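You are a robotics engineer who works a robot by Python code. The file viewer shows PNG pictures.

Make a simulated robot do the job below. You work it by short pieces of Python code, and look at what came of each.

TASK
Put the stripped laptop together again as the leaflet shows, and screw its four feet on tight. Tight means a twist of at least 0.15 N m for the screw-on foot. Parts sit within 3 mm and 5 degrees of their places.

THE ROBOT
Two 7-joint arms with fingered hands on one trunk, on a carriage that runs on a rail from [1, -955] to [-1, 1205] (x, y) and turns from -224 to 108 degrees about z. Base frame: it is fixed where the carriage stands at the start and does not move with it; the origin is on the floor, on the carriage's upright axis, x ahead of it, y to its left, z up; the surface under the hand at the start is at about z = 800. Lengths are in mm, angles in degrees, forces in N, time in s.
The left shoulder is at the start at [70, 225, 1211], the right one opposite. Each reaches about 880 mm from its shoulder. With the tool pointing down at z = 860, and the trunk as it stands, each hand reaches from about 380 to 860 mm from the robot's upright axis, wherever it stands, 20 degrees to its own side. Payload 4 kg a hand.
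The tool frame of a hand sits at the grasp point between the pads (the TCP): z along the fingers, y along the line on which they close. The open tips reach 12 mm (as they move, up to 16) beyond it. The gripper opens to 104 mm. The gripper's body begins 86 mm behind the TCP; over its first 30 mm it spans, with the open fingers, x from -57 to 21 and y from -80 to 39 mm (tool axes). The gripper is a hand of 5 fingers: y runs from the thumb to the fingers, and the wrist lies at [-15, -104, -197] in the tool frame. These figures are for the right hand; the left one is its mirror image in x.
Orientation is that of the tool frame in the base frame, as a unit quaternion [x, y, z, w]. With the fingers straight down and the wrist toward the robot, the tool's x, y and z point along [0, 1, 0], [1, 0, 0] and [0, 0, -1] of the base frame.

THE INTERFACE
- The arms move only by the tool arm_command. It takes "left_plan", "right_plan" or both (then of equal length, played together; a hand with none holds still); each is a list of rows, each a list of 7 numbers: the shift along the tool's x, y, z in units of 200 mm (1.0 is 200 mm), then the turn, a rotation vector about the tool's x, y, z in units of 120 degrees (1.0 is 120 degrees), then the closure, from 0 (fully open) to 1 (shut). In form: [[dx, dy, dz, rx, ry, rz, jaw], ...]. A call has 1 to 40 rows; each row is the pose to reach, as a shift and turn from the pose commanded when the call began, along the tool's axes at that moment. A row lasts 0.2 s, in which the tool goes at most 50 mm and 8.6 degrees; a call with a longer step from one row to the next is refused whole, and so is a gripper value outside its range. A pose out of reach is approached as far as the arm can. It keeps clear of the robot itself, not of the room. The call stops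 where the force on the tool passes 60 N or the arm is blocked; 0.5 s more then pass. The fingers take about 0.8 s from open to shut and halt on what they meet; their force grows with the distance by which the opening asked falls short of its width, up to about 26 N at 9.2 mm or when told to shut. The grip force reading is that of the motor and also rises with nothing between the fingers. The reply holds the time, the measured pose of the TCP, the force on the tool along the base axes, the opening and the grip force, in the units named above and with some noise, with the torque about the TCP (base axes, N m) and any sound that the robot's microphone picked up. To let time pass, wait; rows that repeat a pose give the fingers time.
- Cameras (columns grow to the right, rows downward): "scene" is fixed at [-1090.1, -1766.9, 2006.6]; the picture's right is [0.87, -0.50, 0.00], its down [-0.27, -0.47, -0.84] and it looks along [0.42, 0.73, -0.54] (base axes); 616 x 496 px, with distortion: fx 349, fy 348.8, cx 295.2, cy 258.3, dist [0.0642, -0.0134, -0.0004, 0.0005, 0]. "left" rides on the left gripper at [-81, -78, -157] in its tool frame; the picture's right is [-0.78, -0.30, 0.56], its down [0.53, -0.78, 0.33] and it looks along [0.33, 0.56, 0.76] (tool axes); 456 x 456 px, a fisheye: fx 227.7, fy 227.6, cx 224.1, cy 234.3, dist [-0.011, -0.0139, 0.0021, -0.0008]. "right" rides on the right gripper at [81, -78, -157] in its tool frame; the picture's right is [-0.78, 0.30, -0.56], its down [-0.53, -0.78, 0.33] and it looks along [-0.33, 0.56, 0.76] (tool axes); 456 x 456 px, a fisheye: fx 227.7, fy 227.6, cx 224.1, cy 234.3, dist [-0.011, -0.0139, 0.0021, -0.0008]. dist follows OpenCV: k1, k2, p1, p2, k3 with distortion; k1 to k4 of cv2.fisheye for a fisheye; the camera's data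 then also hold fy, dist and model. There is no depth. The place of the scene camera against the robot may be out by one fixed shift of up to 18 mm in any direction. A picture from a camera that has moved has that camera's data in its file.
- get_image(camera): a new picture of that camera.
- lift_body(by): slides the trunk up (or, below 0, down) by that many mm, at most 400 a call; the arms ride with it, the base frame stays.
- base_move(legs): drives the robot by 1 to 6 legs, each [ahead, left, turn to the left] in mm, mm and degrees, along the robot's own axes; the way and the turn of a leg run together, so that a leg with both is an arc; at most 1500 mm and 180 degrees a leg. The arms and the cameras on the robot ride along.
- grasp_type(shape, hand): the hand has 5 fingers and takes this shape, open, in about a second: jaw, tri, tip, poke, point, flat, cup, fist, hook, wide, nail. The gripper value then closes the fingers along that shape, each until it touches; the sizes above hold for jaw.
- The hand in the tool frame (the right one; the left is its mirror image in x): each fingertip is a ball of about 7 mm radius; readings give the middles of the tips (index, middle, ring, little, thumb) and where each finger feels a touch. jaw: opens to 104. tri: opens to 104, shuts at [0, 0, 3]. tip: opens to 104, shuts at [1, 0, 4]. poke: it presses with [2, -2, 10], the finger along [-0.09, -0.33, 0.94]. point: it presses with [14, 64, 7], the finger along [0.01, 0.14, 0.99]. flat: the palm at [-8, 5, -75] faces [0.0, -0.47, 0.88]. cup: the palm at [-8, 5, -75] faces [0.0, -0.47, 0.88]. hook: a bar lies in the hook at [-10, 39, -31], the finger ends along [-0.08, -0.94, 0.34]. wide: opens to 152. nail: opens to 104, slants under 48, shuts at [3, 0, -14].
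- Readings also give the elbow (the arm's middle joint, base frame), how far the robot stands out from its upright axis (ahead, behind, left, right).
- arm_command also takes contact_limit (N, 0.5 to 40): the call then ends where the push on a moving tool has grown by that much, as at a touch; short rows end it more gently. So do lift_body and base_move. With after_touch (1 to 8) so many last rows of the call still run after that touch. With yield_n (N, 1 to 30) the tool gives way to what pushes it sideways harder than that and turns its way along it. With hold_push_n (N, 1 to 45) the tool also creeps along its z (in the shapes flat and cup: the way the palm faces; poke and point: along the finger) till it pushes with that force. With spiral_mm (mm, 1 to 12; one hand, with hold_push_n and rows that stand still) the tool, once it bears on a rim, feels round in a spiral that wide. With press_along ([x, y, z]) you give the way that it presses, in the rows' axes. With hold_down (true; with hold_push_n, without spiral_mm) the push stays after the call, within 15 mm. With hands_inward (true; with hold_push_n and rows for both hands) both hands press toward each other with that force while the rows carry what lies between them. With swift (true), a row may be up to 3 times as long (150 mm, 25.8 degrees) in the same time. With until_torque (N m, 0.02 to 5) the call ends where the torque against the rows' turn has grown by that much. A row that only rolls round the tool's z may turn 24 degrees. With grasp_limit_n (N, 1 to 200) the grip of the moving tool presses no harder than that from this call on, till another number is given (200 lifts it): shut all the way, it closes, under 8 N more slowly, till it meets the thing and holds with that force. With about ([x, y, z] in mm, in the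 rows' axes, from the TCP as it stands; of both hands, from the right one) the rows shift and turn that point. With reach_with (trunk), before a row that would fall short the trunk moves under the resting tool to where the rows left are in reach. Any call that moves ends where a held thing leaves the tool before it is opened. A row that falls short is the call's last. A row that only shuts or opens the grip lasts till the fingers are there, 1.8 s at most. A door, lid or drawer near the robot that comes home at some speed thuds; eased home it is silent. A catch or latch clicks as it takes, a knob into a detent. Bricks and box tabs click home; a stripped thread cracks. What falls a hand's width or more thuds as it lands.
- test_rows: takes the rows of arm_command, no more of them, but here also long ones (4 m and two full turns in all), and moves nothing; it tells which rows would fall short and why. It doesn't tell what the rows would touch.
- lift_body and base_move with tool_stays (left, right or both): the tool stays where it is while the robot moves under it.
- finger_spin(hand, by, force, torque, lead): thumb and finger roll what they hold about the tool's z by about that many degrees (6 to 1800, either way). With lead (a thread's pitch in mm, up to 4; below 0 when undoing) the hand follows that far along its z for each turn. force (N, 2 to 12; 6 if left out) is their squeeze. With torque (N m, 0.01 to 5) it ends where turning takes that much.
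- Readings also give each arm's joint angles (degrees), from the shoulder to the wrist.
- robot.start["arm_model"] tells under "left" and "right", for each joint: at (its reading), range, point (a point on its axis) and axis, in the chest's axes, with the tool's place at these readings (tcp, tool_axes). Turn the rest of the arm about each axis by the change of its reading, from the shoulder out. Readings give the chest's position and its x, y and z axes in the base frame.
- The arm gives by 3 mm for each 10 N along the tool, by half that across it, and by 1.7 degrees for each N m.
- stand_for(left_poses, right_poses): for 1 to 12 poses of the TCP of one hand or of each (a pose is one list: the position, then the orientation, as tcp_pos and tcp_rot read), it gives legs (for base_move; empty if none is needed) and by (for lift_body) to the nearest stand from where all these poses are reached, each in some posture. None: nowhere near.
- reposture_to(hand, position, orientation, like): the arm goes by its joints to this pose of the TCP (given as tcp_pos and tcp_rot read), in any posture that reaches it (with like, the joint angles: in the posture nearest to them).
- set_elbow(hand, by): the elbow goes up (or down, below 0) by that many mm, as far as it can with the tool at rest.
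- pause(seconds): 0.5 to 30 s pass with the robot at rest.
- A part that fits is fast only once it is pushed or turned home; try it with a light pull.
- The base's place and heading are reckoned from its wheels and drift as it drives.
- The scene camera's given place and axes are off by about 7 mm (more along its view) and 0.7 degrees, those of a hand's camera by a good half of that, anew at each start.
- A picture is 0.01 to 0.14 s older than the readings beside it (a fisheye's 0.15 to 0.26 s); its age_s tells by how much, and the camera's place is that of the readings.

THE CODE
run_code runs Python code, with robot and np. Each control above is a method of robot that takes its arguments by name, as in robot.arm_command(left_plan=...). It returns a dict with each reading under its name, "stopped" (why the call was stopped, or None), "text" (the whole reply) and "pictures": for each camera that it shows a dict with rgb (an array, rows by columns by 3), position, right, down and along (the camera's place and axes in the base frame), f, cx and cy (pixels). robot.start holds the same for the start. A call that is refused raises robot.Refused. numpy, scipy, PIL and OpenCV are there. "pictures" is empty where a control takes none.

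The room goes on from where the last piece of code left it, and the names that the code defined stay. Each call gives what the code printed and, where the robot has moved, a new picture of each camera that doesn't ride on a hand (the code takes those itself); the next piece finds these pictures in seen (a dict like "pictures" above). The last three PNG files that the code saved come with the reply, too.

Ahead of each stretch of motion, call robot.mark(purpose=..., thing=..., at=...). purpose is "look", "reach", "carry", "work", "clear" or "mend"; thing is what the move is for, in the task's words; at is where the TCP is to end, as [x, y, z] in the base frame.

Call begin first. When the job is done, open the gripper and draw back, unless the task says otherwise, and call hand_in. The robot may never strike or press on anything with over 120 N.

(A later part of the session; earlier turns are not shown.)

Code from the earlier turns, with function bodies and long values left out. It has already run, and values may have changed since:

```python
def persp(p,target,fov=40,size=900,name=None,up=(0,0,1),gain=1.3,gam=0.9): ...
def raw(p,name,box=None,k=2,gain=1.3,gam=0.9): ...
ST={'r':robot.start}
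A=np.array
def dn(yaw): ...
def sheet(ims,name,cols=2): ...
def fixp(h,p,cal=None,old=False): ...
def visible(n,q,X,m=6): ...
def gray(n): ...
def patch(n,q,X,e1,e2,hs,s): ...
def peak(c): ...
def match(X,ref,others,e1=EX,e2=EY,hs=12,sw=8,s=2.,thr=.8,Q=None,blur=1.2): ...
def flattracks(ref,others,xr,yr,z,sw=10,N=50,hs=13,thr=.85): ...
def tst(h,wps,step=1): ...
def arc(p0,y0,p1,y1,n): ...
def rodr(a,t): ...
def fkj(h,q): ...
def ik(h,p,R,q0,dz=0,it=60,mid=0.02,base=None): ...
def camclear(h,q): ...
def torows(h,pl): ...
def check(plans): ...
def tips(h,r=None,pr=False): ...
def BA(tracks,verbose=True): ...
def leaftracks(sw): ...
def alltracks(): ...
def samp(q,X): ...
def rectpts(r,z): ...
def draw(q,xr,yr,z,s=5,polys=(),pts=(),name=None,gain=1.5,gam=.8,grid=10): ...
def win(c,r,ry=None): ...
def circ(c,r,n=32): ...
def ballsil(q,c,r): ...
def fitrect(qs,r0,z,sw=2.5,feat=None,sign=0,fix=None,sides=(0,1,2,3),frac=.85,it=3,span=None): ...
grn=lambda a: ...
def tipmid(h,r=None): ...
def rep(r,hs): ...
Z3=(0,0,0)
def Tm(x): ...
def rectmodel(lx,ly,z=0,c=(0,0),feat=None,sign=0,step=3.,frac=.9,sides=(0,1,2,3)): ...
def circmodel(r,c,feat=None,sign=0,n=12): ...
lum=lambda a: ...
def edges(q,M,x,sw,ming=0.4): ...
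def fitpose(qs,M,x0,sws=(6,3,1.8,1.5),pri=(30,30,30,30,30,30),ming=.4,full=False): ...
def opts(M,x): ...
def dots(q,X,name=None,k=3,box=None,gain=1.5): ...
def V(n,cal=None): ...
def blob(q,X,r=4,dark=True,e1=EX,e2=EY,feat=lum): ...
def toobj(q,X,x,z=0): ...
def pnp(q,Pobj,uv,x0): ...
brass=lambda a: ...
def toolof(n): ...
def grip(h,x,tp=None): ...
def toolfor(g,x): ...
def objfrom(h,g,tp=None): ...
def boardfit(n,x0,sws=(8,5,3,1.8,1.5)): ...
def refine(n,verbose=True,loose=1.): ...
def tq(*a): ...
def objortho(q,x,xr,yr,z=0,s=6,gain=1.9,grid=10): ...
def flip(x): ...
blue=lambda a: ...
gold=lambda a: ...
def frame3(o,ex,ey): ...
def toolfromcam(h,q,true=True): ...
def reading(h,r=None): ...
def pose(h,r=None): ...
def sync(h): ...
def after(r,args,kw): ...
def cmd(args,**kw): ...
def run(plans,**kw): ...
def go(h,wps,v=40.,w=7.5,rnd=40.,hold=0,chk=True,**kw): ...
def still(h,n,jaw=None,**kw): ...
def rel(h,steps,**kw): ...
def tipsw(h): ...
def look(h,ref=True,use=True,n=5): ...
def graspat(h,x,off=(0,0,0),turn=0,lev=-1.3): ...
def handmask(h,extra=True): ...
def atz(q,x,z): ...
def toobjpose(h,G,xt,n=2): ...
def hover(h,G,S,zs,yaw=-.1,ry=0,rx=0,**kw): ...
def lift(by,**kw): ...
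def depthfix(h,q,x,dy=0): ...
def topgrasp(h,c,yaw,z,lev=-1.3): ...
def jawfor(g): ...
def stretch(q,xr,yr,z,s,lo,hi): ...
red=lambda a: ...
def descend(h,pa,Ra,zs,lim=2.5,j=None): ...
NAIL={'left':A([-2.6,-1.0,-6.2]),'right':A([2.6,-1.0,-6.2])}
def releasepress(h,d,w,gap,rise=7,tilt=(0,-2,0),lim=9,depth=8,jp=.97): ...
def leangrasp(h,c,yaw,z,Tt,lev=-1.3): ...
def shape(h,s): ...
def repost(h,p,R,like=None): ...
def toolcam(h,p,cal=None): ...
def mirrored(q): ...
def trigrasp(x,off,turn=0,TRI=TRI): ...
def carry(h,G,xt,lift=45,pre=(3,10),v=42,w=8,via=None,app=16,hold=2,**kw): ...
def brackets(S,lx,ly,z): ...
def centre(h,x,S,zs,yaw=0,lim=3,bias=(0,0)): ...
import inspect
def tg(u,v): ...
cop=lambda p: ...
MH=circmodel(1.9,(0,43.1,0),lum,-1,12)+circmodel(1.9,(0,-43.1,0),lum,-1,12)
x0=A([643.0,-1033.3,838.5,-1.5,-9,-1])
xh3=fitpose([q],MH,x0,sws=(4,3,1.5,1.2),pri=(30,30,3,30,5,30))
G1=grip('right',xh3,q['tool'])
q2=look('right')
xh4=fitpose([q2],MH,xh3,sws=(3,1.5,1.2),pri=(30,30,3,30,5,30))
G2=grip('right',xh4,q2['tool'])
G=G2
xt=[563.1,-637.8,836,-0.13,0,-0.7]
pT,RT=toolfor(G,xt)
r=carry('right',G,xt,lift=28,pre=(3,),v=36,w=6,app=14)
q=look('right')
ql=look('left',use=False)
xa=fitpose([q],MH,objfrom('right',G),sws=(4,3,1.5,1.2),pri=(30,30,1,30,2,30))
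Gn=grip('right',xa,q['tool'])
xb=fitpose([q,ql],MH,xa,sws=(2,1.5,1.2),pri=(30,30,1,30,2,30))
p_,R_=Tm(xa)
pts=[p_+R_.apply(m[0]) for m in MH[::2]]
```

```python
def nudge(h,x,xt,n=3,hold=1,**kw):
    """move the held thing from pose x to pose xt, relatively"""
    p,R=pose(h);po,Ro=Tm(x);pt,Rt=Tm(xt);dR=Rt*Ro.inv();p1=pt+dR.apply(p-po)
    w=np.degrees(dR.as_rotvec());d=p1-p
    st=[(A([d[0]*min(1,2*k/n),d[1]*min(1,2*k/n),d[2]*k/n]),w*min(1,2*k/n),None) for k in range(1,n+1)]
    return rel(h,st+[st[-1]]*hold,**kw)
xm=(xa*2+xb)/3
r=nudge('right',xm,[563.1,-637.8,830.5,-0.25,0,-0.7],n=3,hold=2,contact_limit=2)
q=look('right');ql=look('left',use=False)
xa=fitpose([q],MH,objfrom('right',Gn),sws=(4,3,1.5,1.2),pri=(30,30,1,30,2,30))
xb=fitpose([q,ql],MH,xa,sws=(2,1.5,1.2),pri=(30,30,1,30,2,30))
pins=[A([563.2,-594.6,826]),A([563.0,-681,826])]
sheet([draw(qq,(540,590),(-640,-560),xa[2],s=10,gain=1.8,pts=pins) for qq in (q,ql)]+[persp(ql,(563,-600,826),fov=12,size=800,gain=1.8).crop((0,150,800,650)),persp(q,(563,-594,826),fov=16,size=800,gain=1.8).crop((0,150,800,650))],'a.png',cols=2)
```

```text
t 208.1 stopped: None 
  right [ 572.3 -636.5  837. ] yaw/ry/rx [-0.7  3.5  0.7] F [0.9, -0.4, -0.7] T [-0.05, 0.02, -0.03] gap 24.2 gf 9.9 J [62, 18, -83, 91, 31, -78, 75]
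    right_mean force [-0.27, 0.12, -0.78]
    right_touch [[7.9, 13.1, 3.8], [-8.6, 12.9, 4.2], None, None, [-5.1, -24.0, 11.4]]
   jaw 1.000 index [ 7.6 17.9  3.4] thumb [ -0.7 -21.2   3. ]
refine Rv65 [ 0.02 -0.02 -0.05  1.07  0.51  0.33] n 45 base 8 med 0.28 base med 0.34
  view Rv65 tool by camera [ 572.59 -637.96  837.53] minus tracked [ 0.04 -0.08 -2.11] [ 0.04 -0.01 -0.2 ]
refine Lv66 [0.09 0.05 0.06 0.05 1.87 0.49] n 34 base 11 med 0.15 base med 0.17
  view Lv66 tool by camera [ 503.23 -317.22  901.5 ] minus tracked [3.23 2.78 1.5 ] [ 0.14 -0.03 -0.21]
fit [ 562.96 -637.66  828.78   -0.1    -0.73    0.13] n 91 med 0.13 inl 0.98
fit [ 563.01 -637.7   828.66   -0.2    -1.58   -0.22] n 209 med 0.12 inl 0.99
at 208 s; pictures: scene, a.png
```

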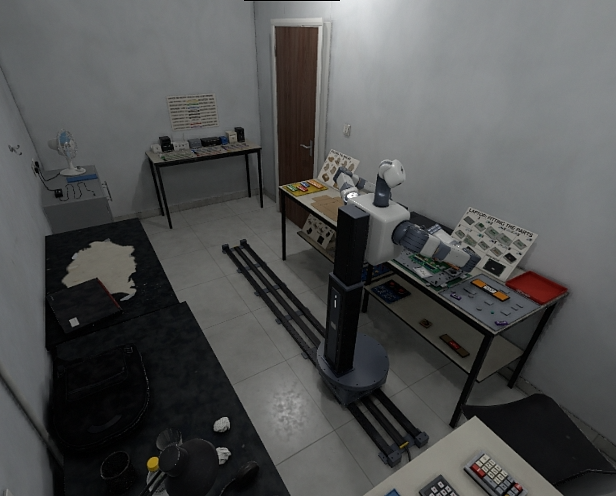

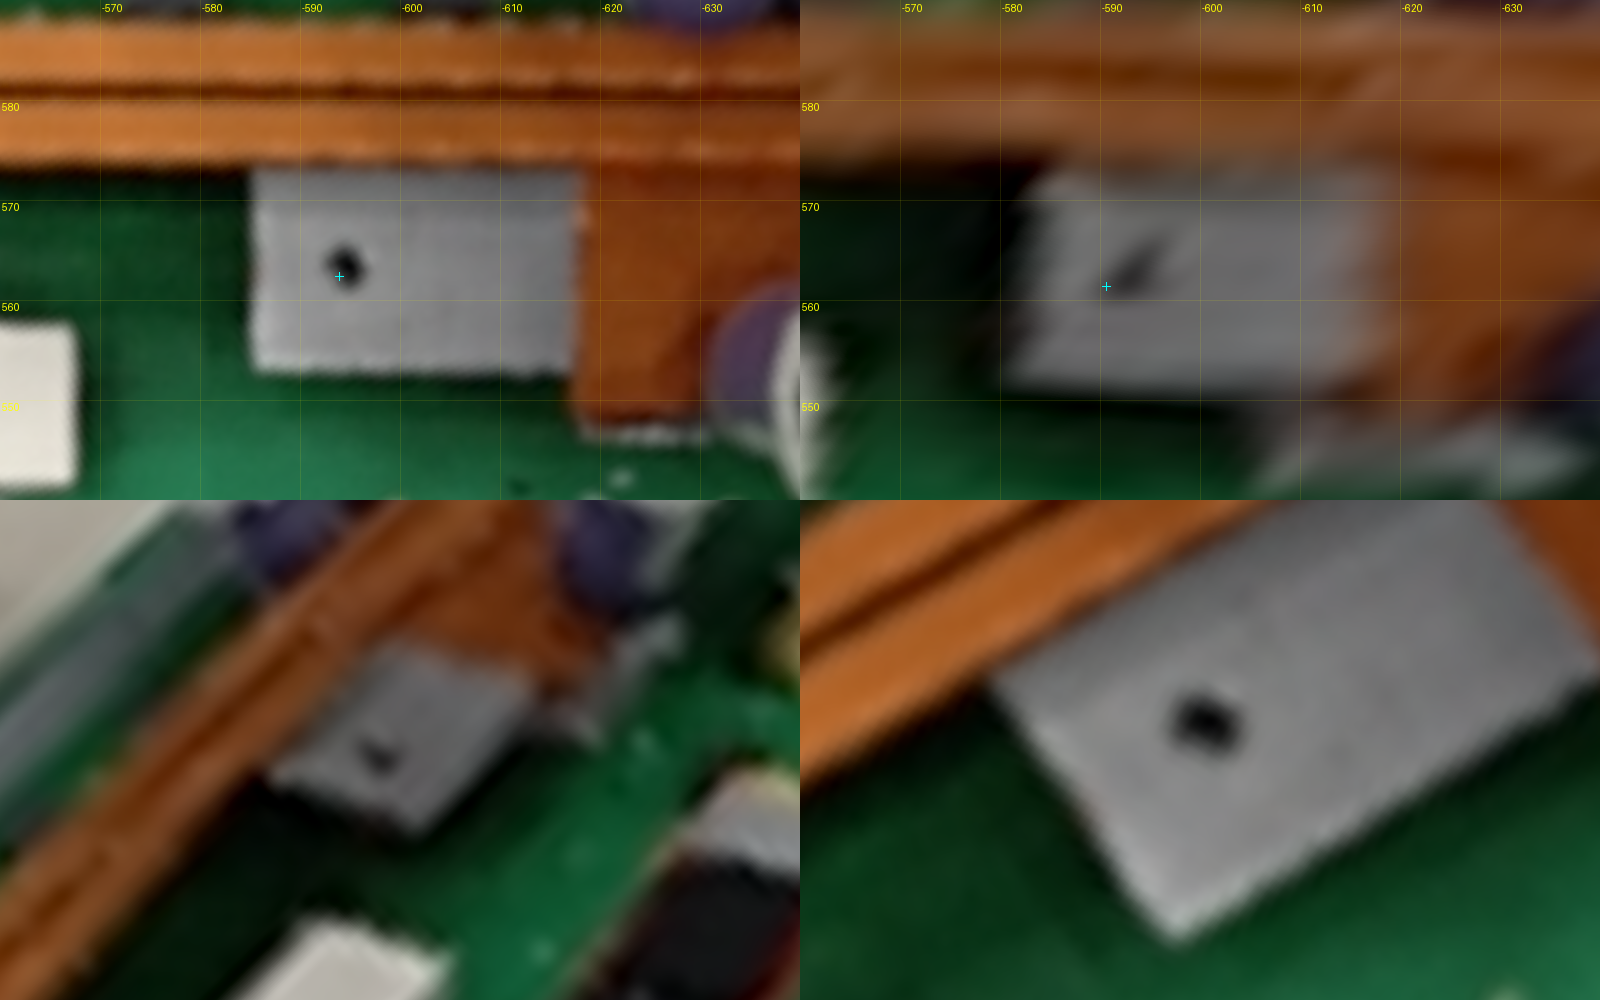

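```python
r=rel('right',[((0.1,-0.1,-z),(0,0.5,0),None) for z in (1,2.2,3.4,4.6,5.8,7,8)],contact_limit=2)
robot.pause(seconds=0.5)
q=look('right');ql=look('left',use=False)
xa=fitpose([q],MH,objfrom('right',Gn),sws=(4,3,1.5,1.2),pri=(30,30,1,30,2,30))
xb=fitpose([q,ql],MH,xa,sws=(2,1.5,1.2),pri=(30,30,1,30,2,30))
sheet([draw(qq,(540,590),(-640,-560),xa[2],s=10,gain=1.8,pts=pins) for qq in (q,ql)]+[persp(ql,(563,-600,826),fov=12,size=800,gain=1.8).crop((0,150,800,650)),persp(q,(563,-594,826),fov=16,size=800,gain=1.8).crop((0,150,800,650))],'a.png',cols=2)
```

```text
t 210.2 stopped: stopped in row 7 (right hand): the force on the tool changed by as much as was asked; the commanded pose now lies on the row's line, as far along as the tool got 
  right [ 573.9 -637.   831.6] yaw/ry/rx [-0.7  3.6  0.8] F [-0.8, -0.1, 0.2] T [-0.01, 0.02, 0.0] gap 21.4 gf 9.9 J [61, 18, -83, 90, 31, -77, 75]
    right_touch [[8.5, 11.8, 5.0], [-9.6, 12.3, 3.6], None, None, [-4.5, -22.7, 11.2]]
   jaw 1.000 index [ 7.  17.5  3.8] thumb [ -0.7 -21.2   3. ]
refine Rv67 [-0.03  0.   -0.01  0.52  0.42  1.2 ] n 45 base 7 med 0.29 base med 0.34
  view Rv67 tool by camera [ 573.83 -637.71  830.96] minus tracked [ 0.24 -0.82 -0.68] [ 0.05 -0.02 -0.04]
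refine Lv68 [0.08 0.05 0.07 0.09 1.94 0.54] n 30 base 9 med 0.15 base med 0.19
  view Lv68 tool by camera [ 503.17 -317.22  901.44] minus tracked [3.17 2.78 1.44] [ 0.13 -0.04 -0.22]
fit [ 563.38 -637.34  822.16    0.1    -1.14    0.11] n 92 med 0.13 inl 0.96
fit [ 563.49 -637.54  821.66    0.11   -1.84    0.22] n 211 med 0.11 inl 0.98
at 211 s; pictures: scene, a.png
```

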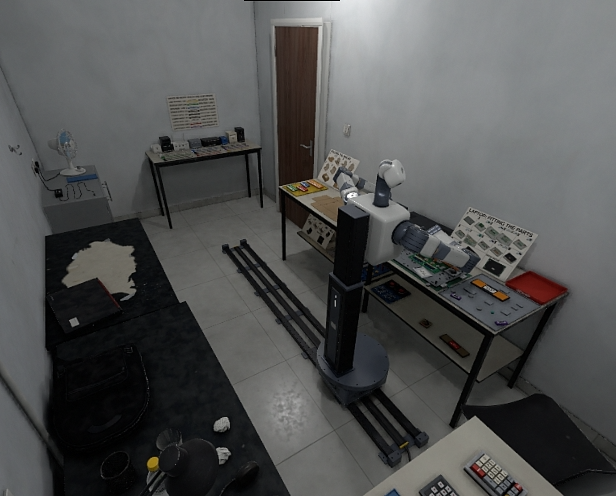

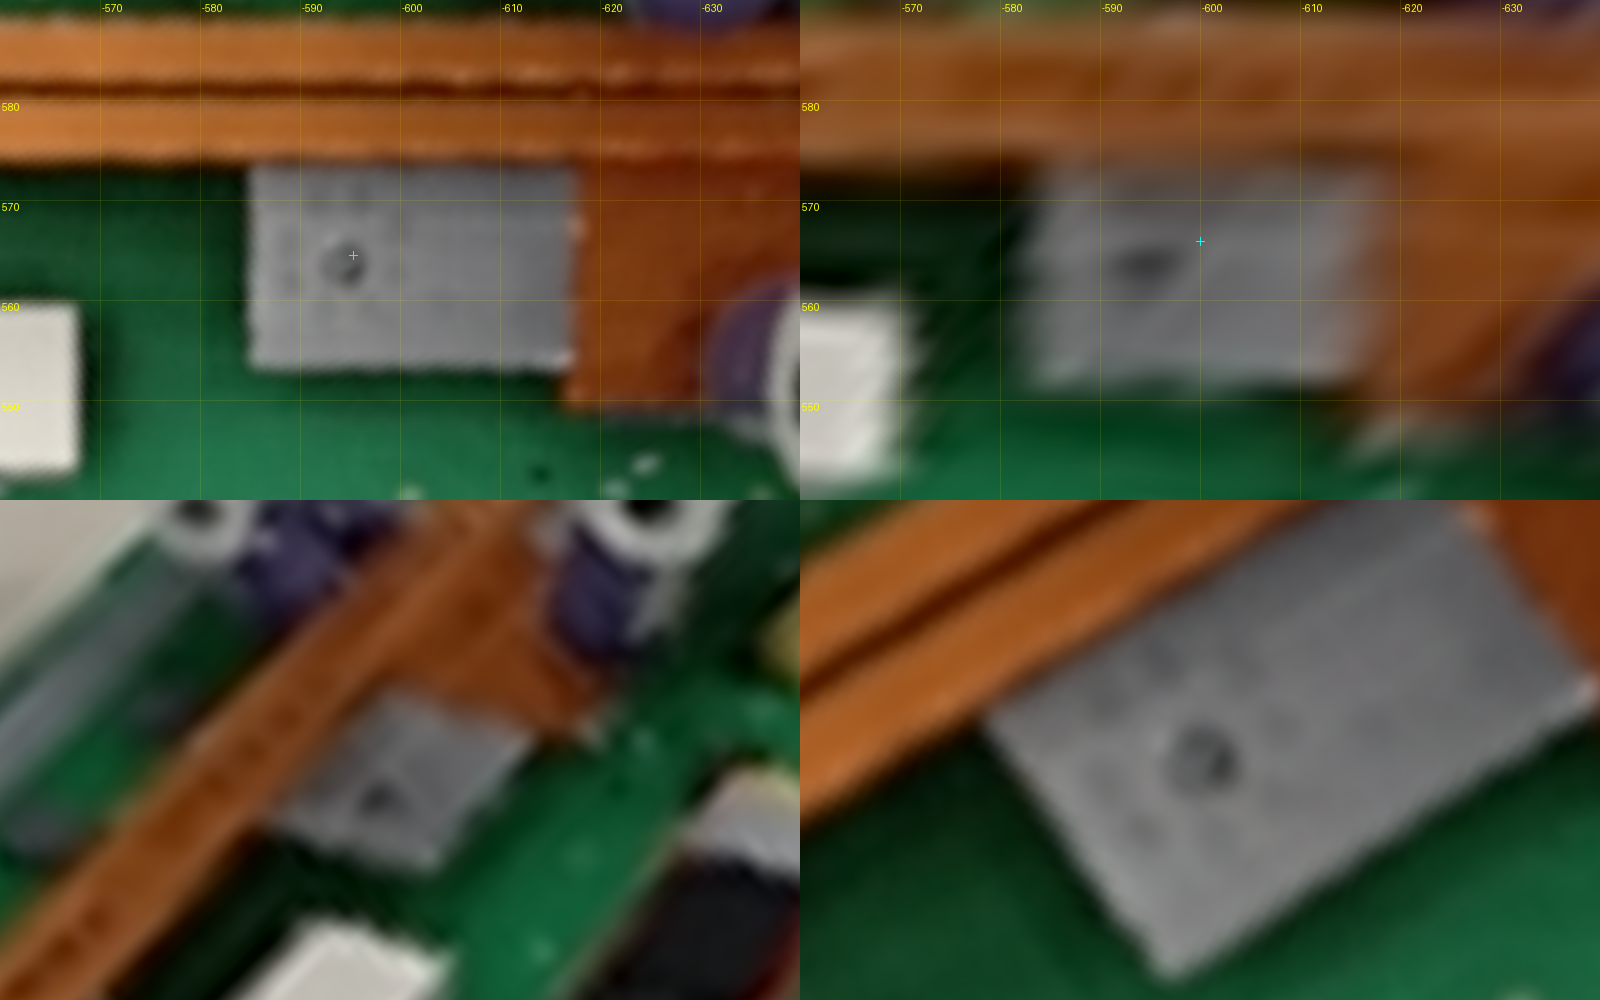

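```python
ims=[]
for n in ['Rv46','Rv47','Rv44','Rv34','Rv32','R4']:
    qq=V(n);print(n,qq['position'])
    ims.append(draw(qq,(395,455),(-893,-833),808,s=8,gain=1.8))
sheet(ims,'a.png',cols=3)
ims=[]
for n in ['Rv46','Rv47','Rv45','Rv34','R5','R4']:
    qq=V(n)
    ims.append(draw(qq,(405,465),(-1145,-1085),810,s=8,gain=1.8))
sheet(ims,'b.png',cols=3)
```

```text
Rv46 [ 401.47 -938.51  979.83]
Rv47 [ 405.58 -942.07  955.32]
Rv44 [ 479.43 -705.59  980.44]
Rv34 [ 360.32 -937.58  962.89]
Rv32 [ 366.37 -941.42  993.24]
R4 [ 335.36 -992.17 1108.12]
at 211 s; pictures: a.png, b.png
```

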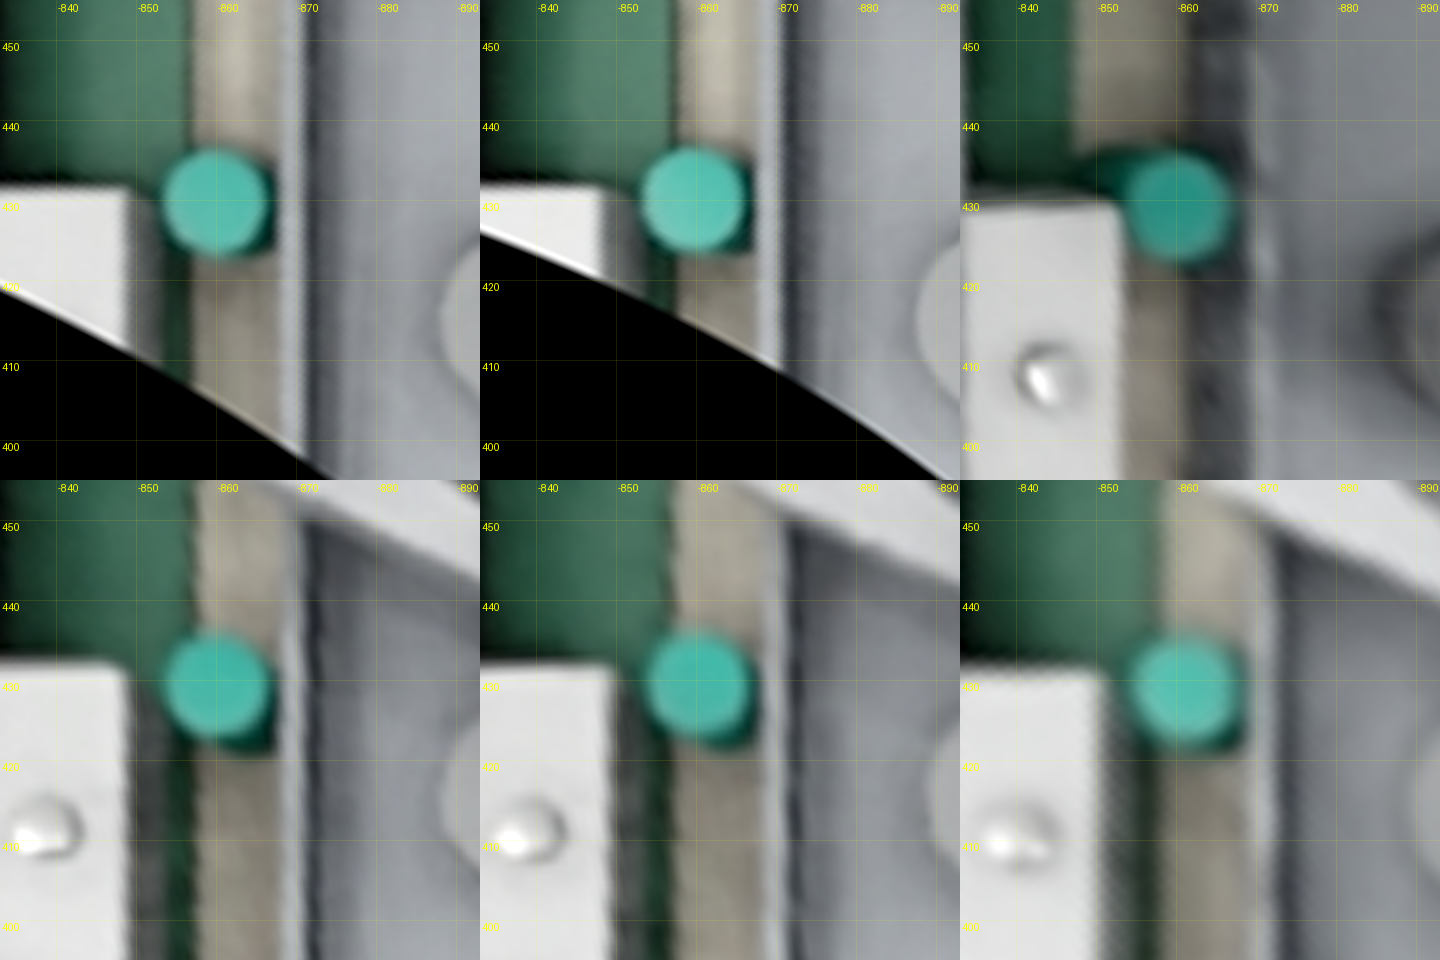

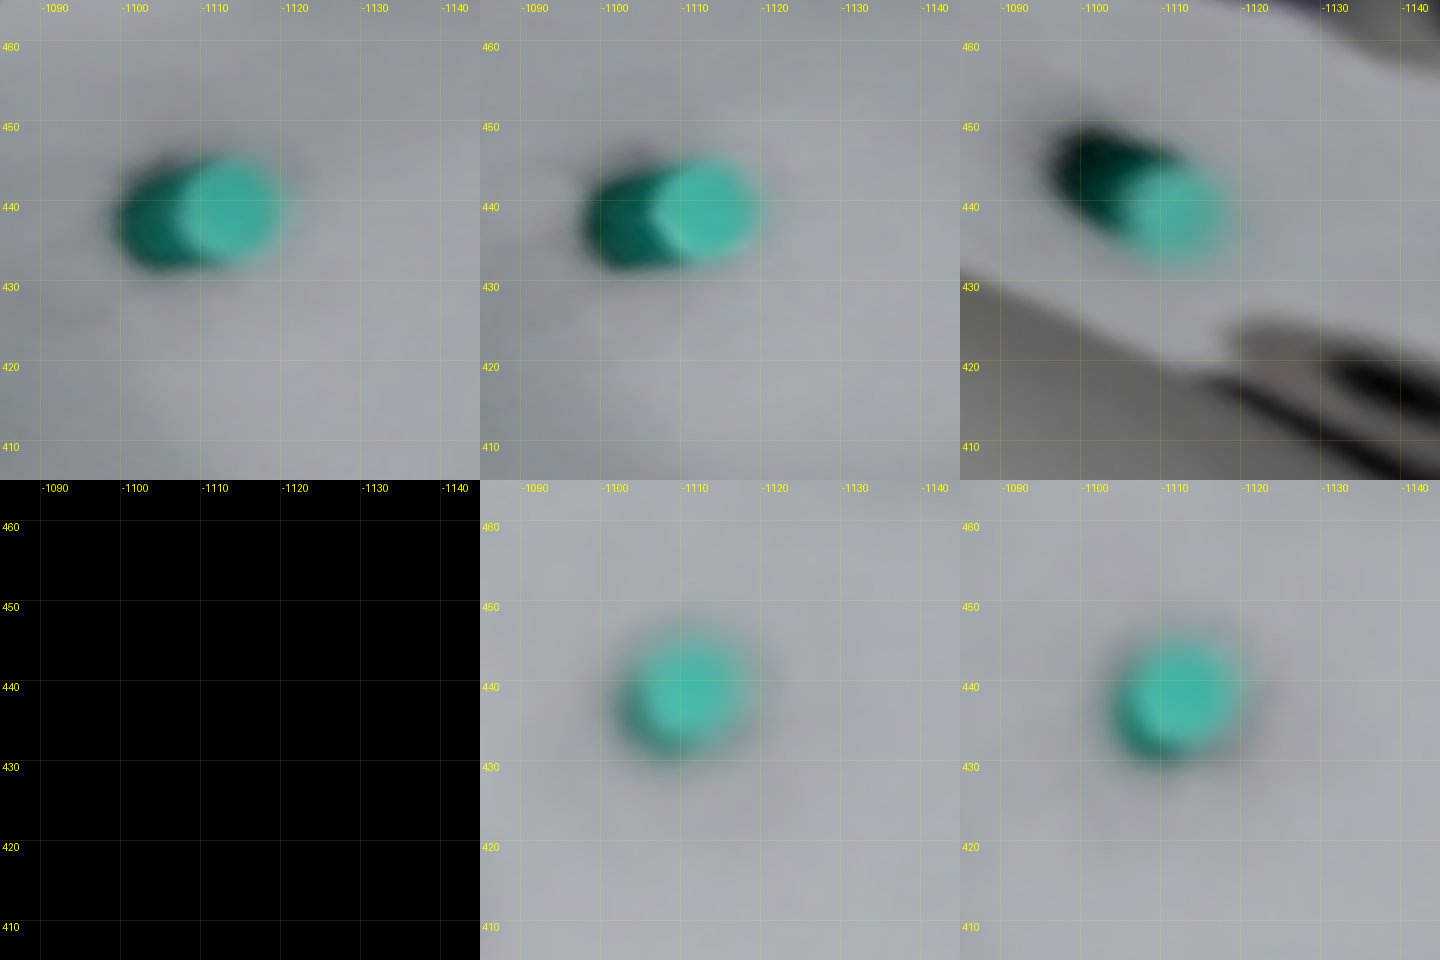

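```python
print(NAIL)
p,R=pose('right')
robot.mark(purpose='clear',thing='heat pipe',at=[570,-645,862])
r=rel('right',[((0,0,0.3),Z3,0.66),((0,0,4),Z3,0.64),((0,0,13),Z3,0.64)])
print([l for l in r['text'].split('\n') if 'heard' in l])
ql=look('left',use=False);q=look('right')
xb=fitpose([q,ql],MH,xb,sws=(3,1.5,1.2),pri=(30,30,3,30,2,30))
sheet([draw(q,(540,600),(-700,-560),xb[2],s=8,gain=1.8,pts=pins),persp(ql,(563,-630,823),fov=20,size=1120,gain=1.8).crop((0,250,1120,850))],'a.png',cols=1)
```

```text
{'left': array([-2.6, -1. , -6.2]), 'right': array([ 2.6, -1. , -6.2])}
t 212.4 stopped: None 
  right [ 572.7 -638.5  843.3] yaw/ry/rx [-0.8  3.8  0.8] F [0.7, 0.2, -0.2] T [0.02, 0.01, 0.01] gap 36.9 gf 0.0 J [62, 18, -82, 91, 32, -78, 75]
   jaw 0.640 index [ 8.3 26.5  3.6] thumb [  0.  -25.7   3.4]
[]
refine Lv69 [0.09 0.05 0.07 0.12 1.96 0.54] n 28 base 9 med 0.18 base med 0.22
  view Lv69 tool by camera [ 503.04 -317.27  901.5 ] minus tracked [3.04 2.73 1.5 ] [ 0.14 -0.03 -0.21]
refine Rv70 [-0.12  0.01  0.04  1.01  0.12  1.5 ] n 44 base 8 med 0.27 base med 0.35
  view Rv70 tool by camera [ 573.36 -638.82  843.25] minus tracked [-0.47 -1.11 -0.71] [-0.08  0.27  0.05]
fit [ 563.52 -637.7   820.53   -0.27   -0.11   -0.48] n 230 med 0.11 inl 0.97
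at 212 s; pictures: scene, a.png
```

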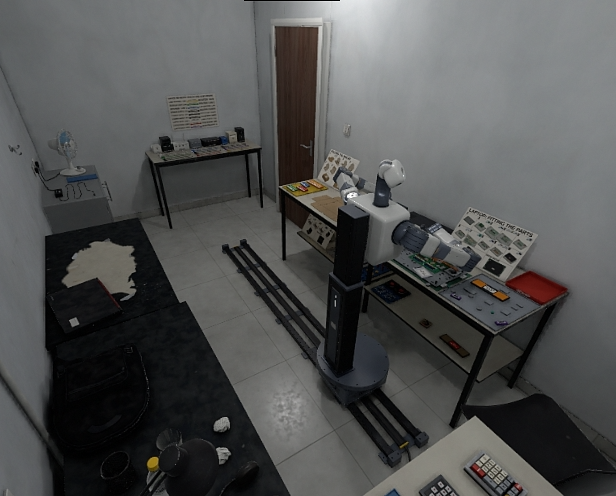

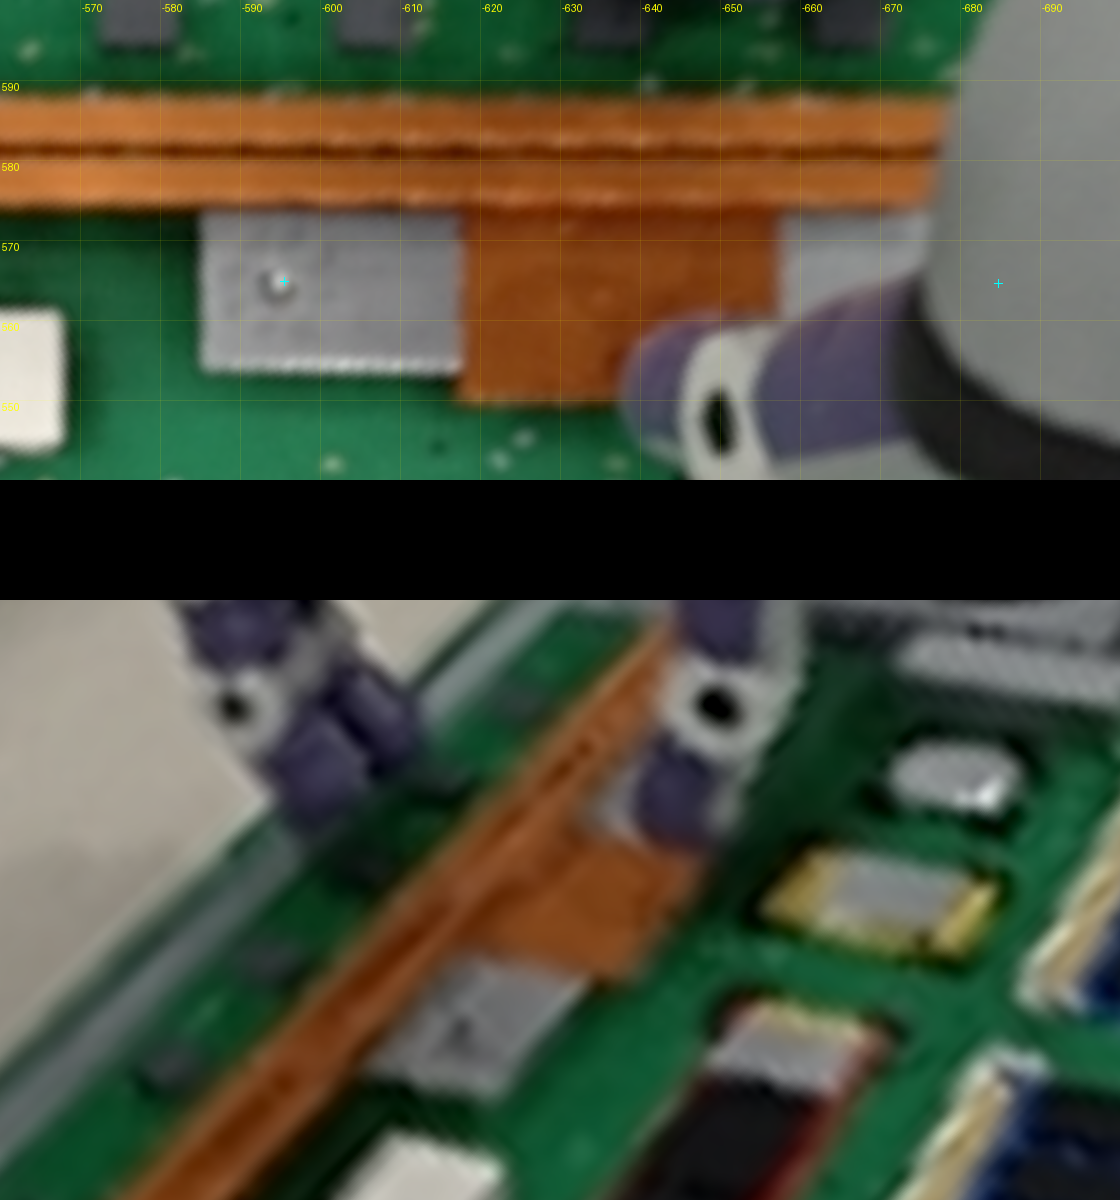

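```python
c1=A([429.7,-859.6,808.])
p,R=pose('right')
pg,Rg=topgrasp('right',c1,0,802,lev=4)
robot.mark(purpose='reach',thing='teal cap',at=[float(v) for v in pg])
r=go('right',[(p+[-12,-14,30],R,0.5),(pg+[14,22,72],Rg,0.1),(pg+[0,0,50],Rg,0.0)],v=42,rnd=30)
shape('right','nail')
r=go('right',[(pg+[0,0,18],Rg,jawfor(24))],v=14,hold=2)
q=look('right')
teal=lambda a:(a[...,1]+a[...,2])/2-a[...,0]
MK=circmodel(6.5,(0,0,0),lum,1,24)
xk=fitpose([q],MK,[429.7,-860.2,808,0,0,0],sws=(3,1.5,1.2),pri=(30,30,.05,.01,.01,.01))
print(tipsw('right')[[0,4]],tipmid('right'))
draw(q,(395,465),(-895,-825),808,s=9,gain=1.8,name='a.png',polys=[circ(xk,6.5)]);raw(q,'b.png')
```

```text
t 214.7 stopped: None 
  right [ 430.  -863.5  846.6] yaw/ry/rx [0.2 4.1 0.1] F [-0.5, 0.6, 0.2] T [0.01, 0.01, -0.03] gap 97.6 gf 0.1 J [53, 64, -82, 129, 30, -69, 74]
   jaw 0.000 index [ 8.8 58.3  3. ] thumb [  0.5 -58.6   1.4]
t 215.7 stopped: None 
  right [ 430.1 -863.2  846.7] yaw/ry/rx [0.2 4.1 0.1] F [1.0, -0.6, -0.4] T [0.0, 0.0, -0.01] gap 96.7 gf 0.0 J [53, 64, -82, 129, 30, -69, 74]
[[-0.4, 56.8, 2.9], [-8.9, -3.3, -42.2], [-25.0, -6.4, -55.5], [-36.1, -7.2, -62.0], [0.0, -59.0, 1.9]]
t 217.9 stopped: None 
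  right [ 431.2 -861.5  814.5] yaw/ry/rx [ 0.2  4.2 -0. ] F [0.6, -1.0, 0.3] T [0.02, -0.03, 0.03] gap 26.3 gf 0.1 J [49, 62, -83, 126, 25, -66, 75]
    right_mean force [-0.08, -0.12, -0.14]
   jaw 0.764 index [  2.1  18.1 -14.4] thumb [  2.6 -22.4 -14.5]
refine Rv71 [ 0.04  0.04  0.07  1.24  0.75 -0.72] n 44 base 11 med 0.32 base med 0.5
  view Rv71 tool by camera [ 428.96 -862.65  816.39] minus tracked [-1.31 -0.45  2.65] [0.05 0.38 0.21]
fit [ 429.62 -860.63  808.     -0.      0.      0.  ] n 22 med 0.19 inl 0.82
[[ 448.09 -860.49  829.37]
 [ 407.72 -860.14  832.56]] [  2.35  -2.15 -14.45]
at 218 s; pictures: scene, a.png, b.png
```

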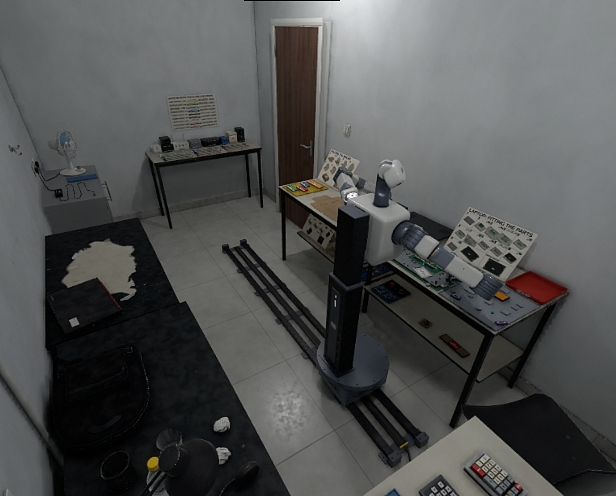

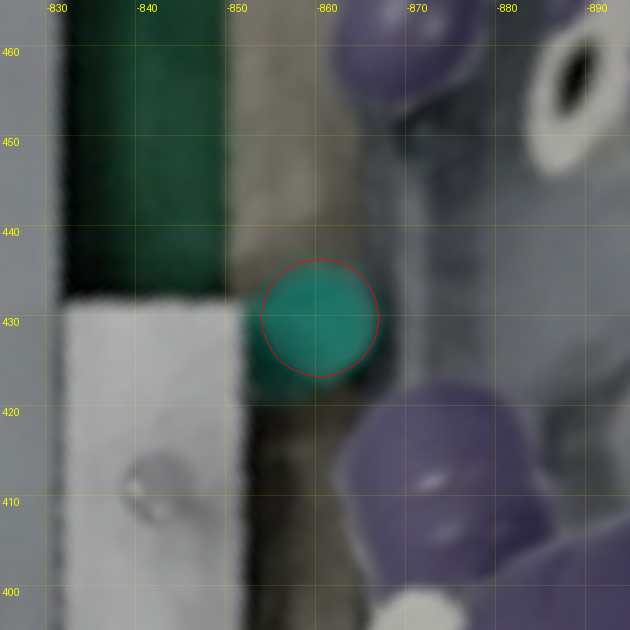

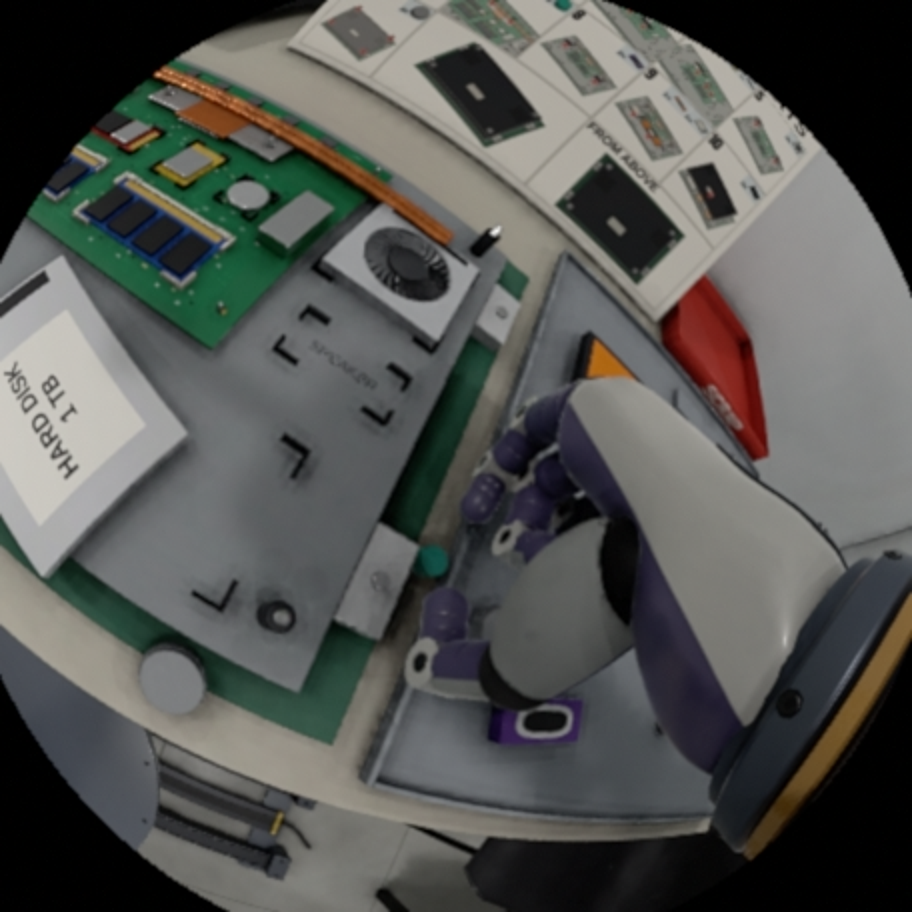

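```python
d=A([2.0,0.5,0])
r=rel('right',[(d*.7+[0,0,-4],Z3,jawfor(22)),(d+[0,0,-9],Z3,jawfor(21))])
r=rel('right',[((0,0,-z),Z3,None) for z in (2.5,5,7,9,10.5,12,13.5)],contact_limit=2.5)
robot.pause(seconds=0.5)
q=look('right')
print(tipsw('right')[[0,4]],tipmid('right'))
draw(q,(395,465),(-895,-825),808,s=9,gain=1.8,name='a.png',polys=[circ(xk,6.5)])
```

```text
! tracked [ 430.96 -862.15  807.39] read [ 433.  -860.   805.4]
t 218.8 stopped: None 
  right [ 433.  -860.   805.4] yaw/ry/rx [ 0.2  4.2 -0. ] F [0.5, 0.3, -0.1] T [-0.02, 0.04, 0.0] gap 21.7 gf 0.0 J [48, 61, -83, 124, 24, -66, 75]
   jaw 0.792 index [  3.6  18.3 -12.5] thumb [  1.7 -18.1 -14.6]
t 220.8 stopped: stopped in row 7 (right hand): the force on the tool changed by as much as was asked; the commanded pose now lies on the row's line, as far along as the tool got 
  right [ 432.9 -860.4  795. ] yaw/ry/rx [0.2 4.1 0.1] F [0.6, 0.0, 0.0] T [0.0, -0.04, 0.02] gap 22.1 gf 0.1 J [48, 60, -85, 123, 22, -64, 76]
    right_touch [[4.4, 22.0, -7.1], None, None, None, None]
   jaw 0.792 index [  2.2  18.  -14.4] thumb [  1.7 -18.1 -14.6]
refine Rv72 [0.17 0.07 0.11 1.07 0.51 0.03] n 39 base 10 med 0.31 base med 0.4
  view Rv72 tool by camera [ 431.45 -861.63  795.96] minus tracked [-0.94 -1.18  0.83] [-0.03  0.2   0.05]
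[[ 450.48 -859.38  808.95]
 [ 414.51 -860.02  811.89]] [  1.95  -0.05 -14.5 ]
at 221 s; pictures: scene, a.png
```

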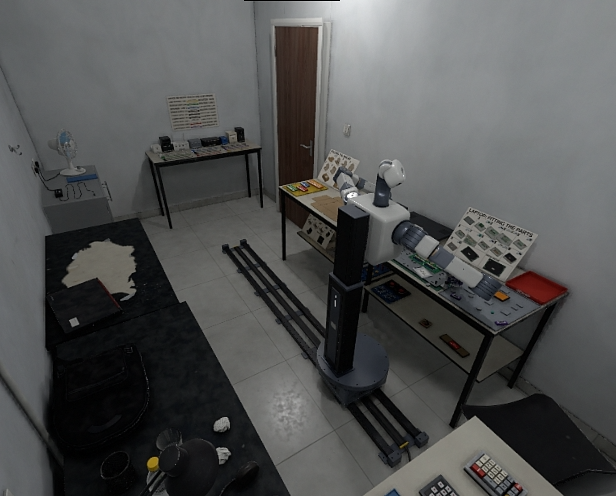

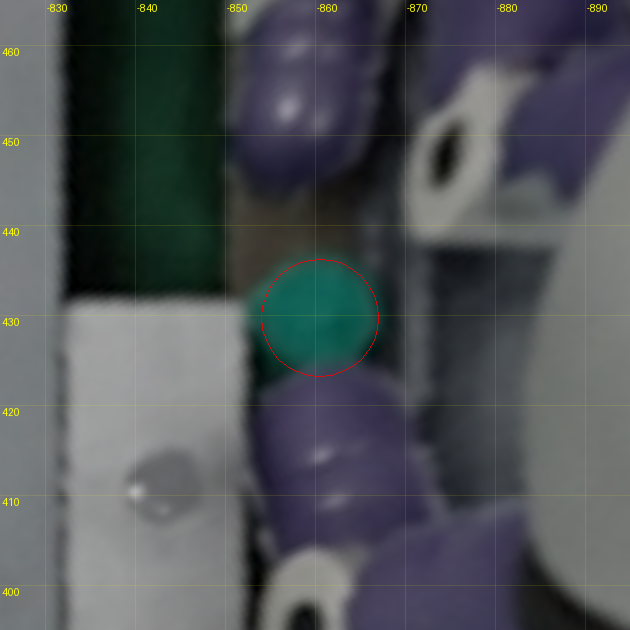

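```python
r=rel('right',[((-2.2,-0.4,0.4),Z3,None)])
r=still('right',3,1.0,grasp_limit_n=5)
q=look('right')
xk=fitpose([q],MK,xk,sws=(3,1.5,1.2),pri=(30,30,.05,.01,.01,.01));G=grip('right',xk,q['tool']);print(G[0])
robot.mark(purpose='carry',thing='teal cap',at=[563,-684,818])
r=rel('right',[((0,0,z),Z3,None) for z in (4,12,22,30,33)])
q=look('right')
xo=objfrom('right',G);print(xo)
sheet([draw(q,*win(xo,25),xo[2],s=14,gain=2.2,polys=[circ(xo,6.5)]),persp(q,xo[:3],fov=20,size=700,gain=2.2)],'a.png')
```

```text
t 222.0 stopped: None 
  right [ 430.3 -861.9  796.5] yaw/ry/rx [0.2 4.1 0.1] F [0.4, -0.3, 2.2] T [0.02, -0.06, 0.02] gap 21.1 gf 0.0 J [48, 61, -85, 124, 22, -64, 77]
    right_touch [[5.5, 20.7, -6.0], None, None, None, None]
   jaw 0.792 index [  1.6  18.7 -12.9] thumb [  1.7 -18.1 -14.6]
t 223.7 stopped: None 
  right [ 430.3 -861.5  796.4] yaw/ry/rx [0.2 4.1 0.1] F [1.0, -0.3, 2.4] T [-0.04, -0.01, 0.02] gap 7.8 gf 5.6 J [48, 61, -85, 124, 22, -64, 77]
    right_mean force [0.02, 0.0, 1.3]
    right_touch [[1.7, 4.0, -9.2], None, None, None, [2.6, -7.7, -12.4]]
   jaw 1.000 index [  3.4   9.9 -13.7] thumb [  3.3 -13.1 -15.6]
refine Rv73 [ 0.19 -0.04  0.05  1.09  1.18 -0.75] n 39 base 10 med 0.3 base med 0.56
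  view Rv73 tool by camera [ 428.86 -861.8   796.38] minus tracked [-0.39  0.23  0.02] [ 0.04 -0.04  0.02]
fit [ 428.43 -860.13  808.     -0.     -0.      0.  ] n 15 med 0.32 inl 0.93
[  1.7   -1.3  -11.55]
t 225.1 stopped: None 
  right [ 430.7 -861.4  827.6] yaw/ry/rx [0.2 4.1 0.1] F [-0.1, -0.2, 0.3] T [0.0, -0.01, 0.02] gap 7.5 gf 5.3 J [51, 62, -83, 127, 26, -67, 75]
    right_touch [[3.0, 5.5, -9.1], None, None, None, [2.1, -7.5, -11.5]]
   jaw 1.000 index [  4.6   9.4 -13.2] thumb [  3.3 -13.1 -15.6]
refine Rv74 [ 0.08  0.03  0.08  1.83  1.54 -0.24] n 48 base 12 med 0.27 base med 0.6
  view Rv74 tool by camera [ 428.48 -862.81  827.83] minus tracked [-0.38 -1.01 -1.55] [-0.05  0.09 -0.01]
[ 428.07 -861.13  839.45   -0.01    0.09   -0.05]
at 225 s; pictures: scene, a.png
```

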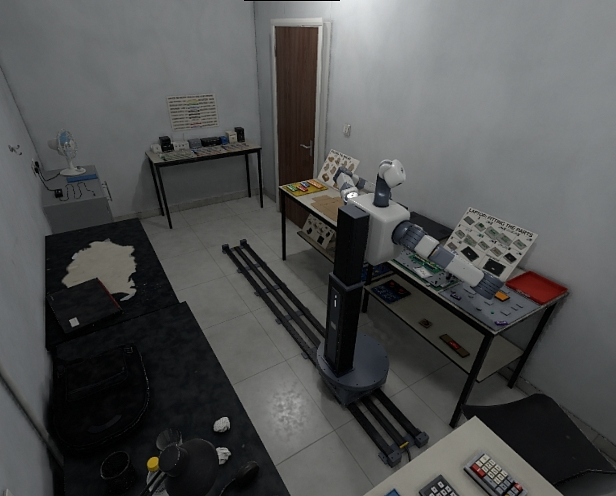

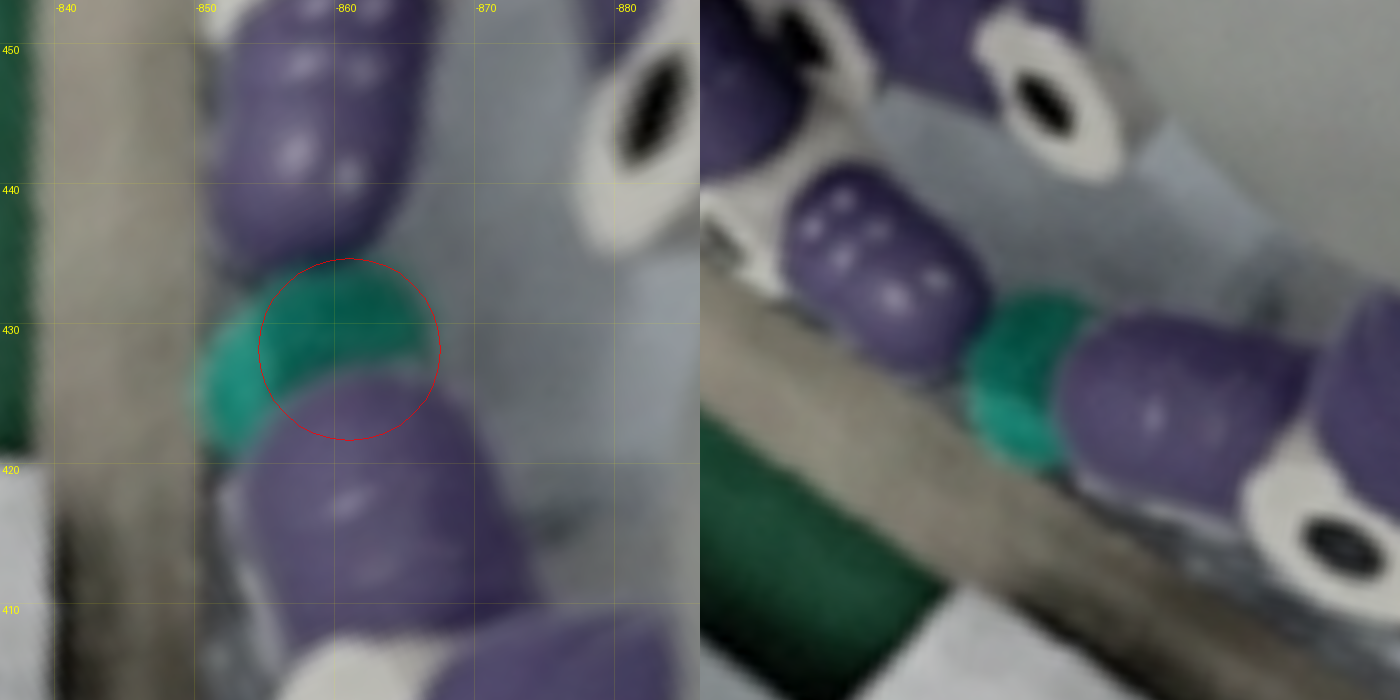

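```python
MK2=circmodel(6.5,(0,0,0),teal,1,36)
G=(A([2.2,-1.1,-11.55]),G[1])
xt=[563.2,-681.0,839,90,0,0]
r=carry('right',G,xt,lift=22,pre=(4,),v=40,w=8,app=14)
q=look('right');ql=look('left',use=False)
xo=objfrom('right',G);print(xo)
sheet([draw(q,*win(xo,25),xo[2],s=14,gain=2.2,polys=[circ(xo,6.5),circ(xo[:3]-[0,0,8],6.5)],pts=pins),draw(ql,*win(xo,25),xo[2]-8,s=14,gain=2.2,polys=[circ(xo,6.5),circ(xo[:3]-[0,0,8],6.5)],pts=pins),persp(q,xo[:3],fov=25,size=700,gain=2.2),persp(ql,xo[:3],fov=12,size=700,gain=2.2)],'a.png')
```

```text
t 228.6 stopped: None 
  right [ 566.5 -680.6  826.6] yaw/ry/rx [90.1 -0.2 -4.4] F [0.3, -0.2, -0.2] T [0.01, 0.02, -0.01] gap 7.2 gf 5.2 J [68, 25, -85, 74, 97, -57, -51]
    right_mean force [0.11, 0.43, 0.04]
    right_touch [[3.4, 5.0, -7.9], None, None, None, [2.0, -8.2, -10.4]]
   jaw 1.000 index [  4.   10.5 -14.2] thumb [  3.3 -13.1 -15.6]
refine Rv75 [ 0.22 -0.05 -0.05 -0.29  2.04 -0.8 ] n 12 base 10 med 0.38 base med 0.27
  view Rv75 tool by camera [ 566.89 -681.05  827.75] minus tracked [ 1.52 -0.29  0.35] [-0.19 -0.36 -0.27]
refine Lv76 [0.08 0.06 0.05 0.27 2.1  0.6 ] n 20 base 7 med 0.19 base med 0.25
  view Lv76 tool by camera [ 503.21 -317.46  901.45] minus tracked [3.21 2.54 1.45] [ 0.15 -0.05 -0.24]
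[ 564.65 -681.24  839.34   89.73   -0.36   -0.2 ]
at 229 s; pictures: scene, a.png
```

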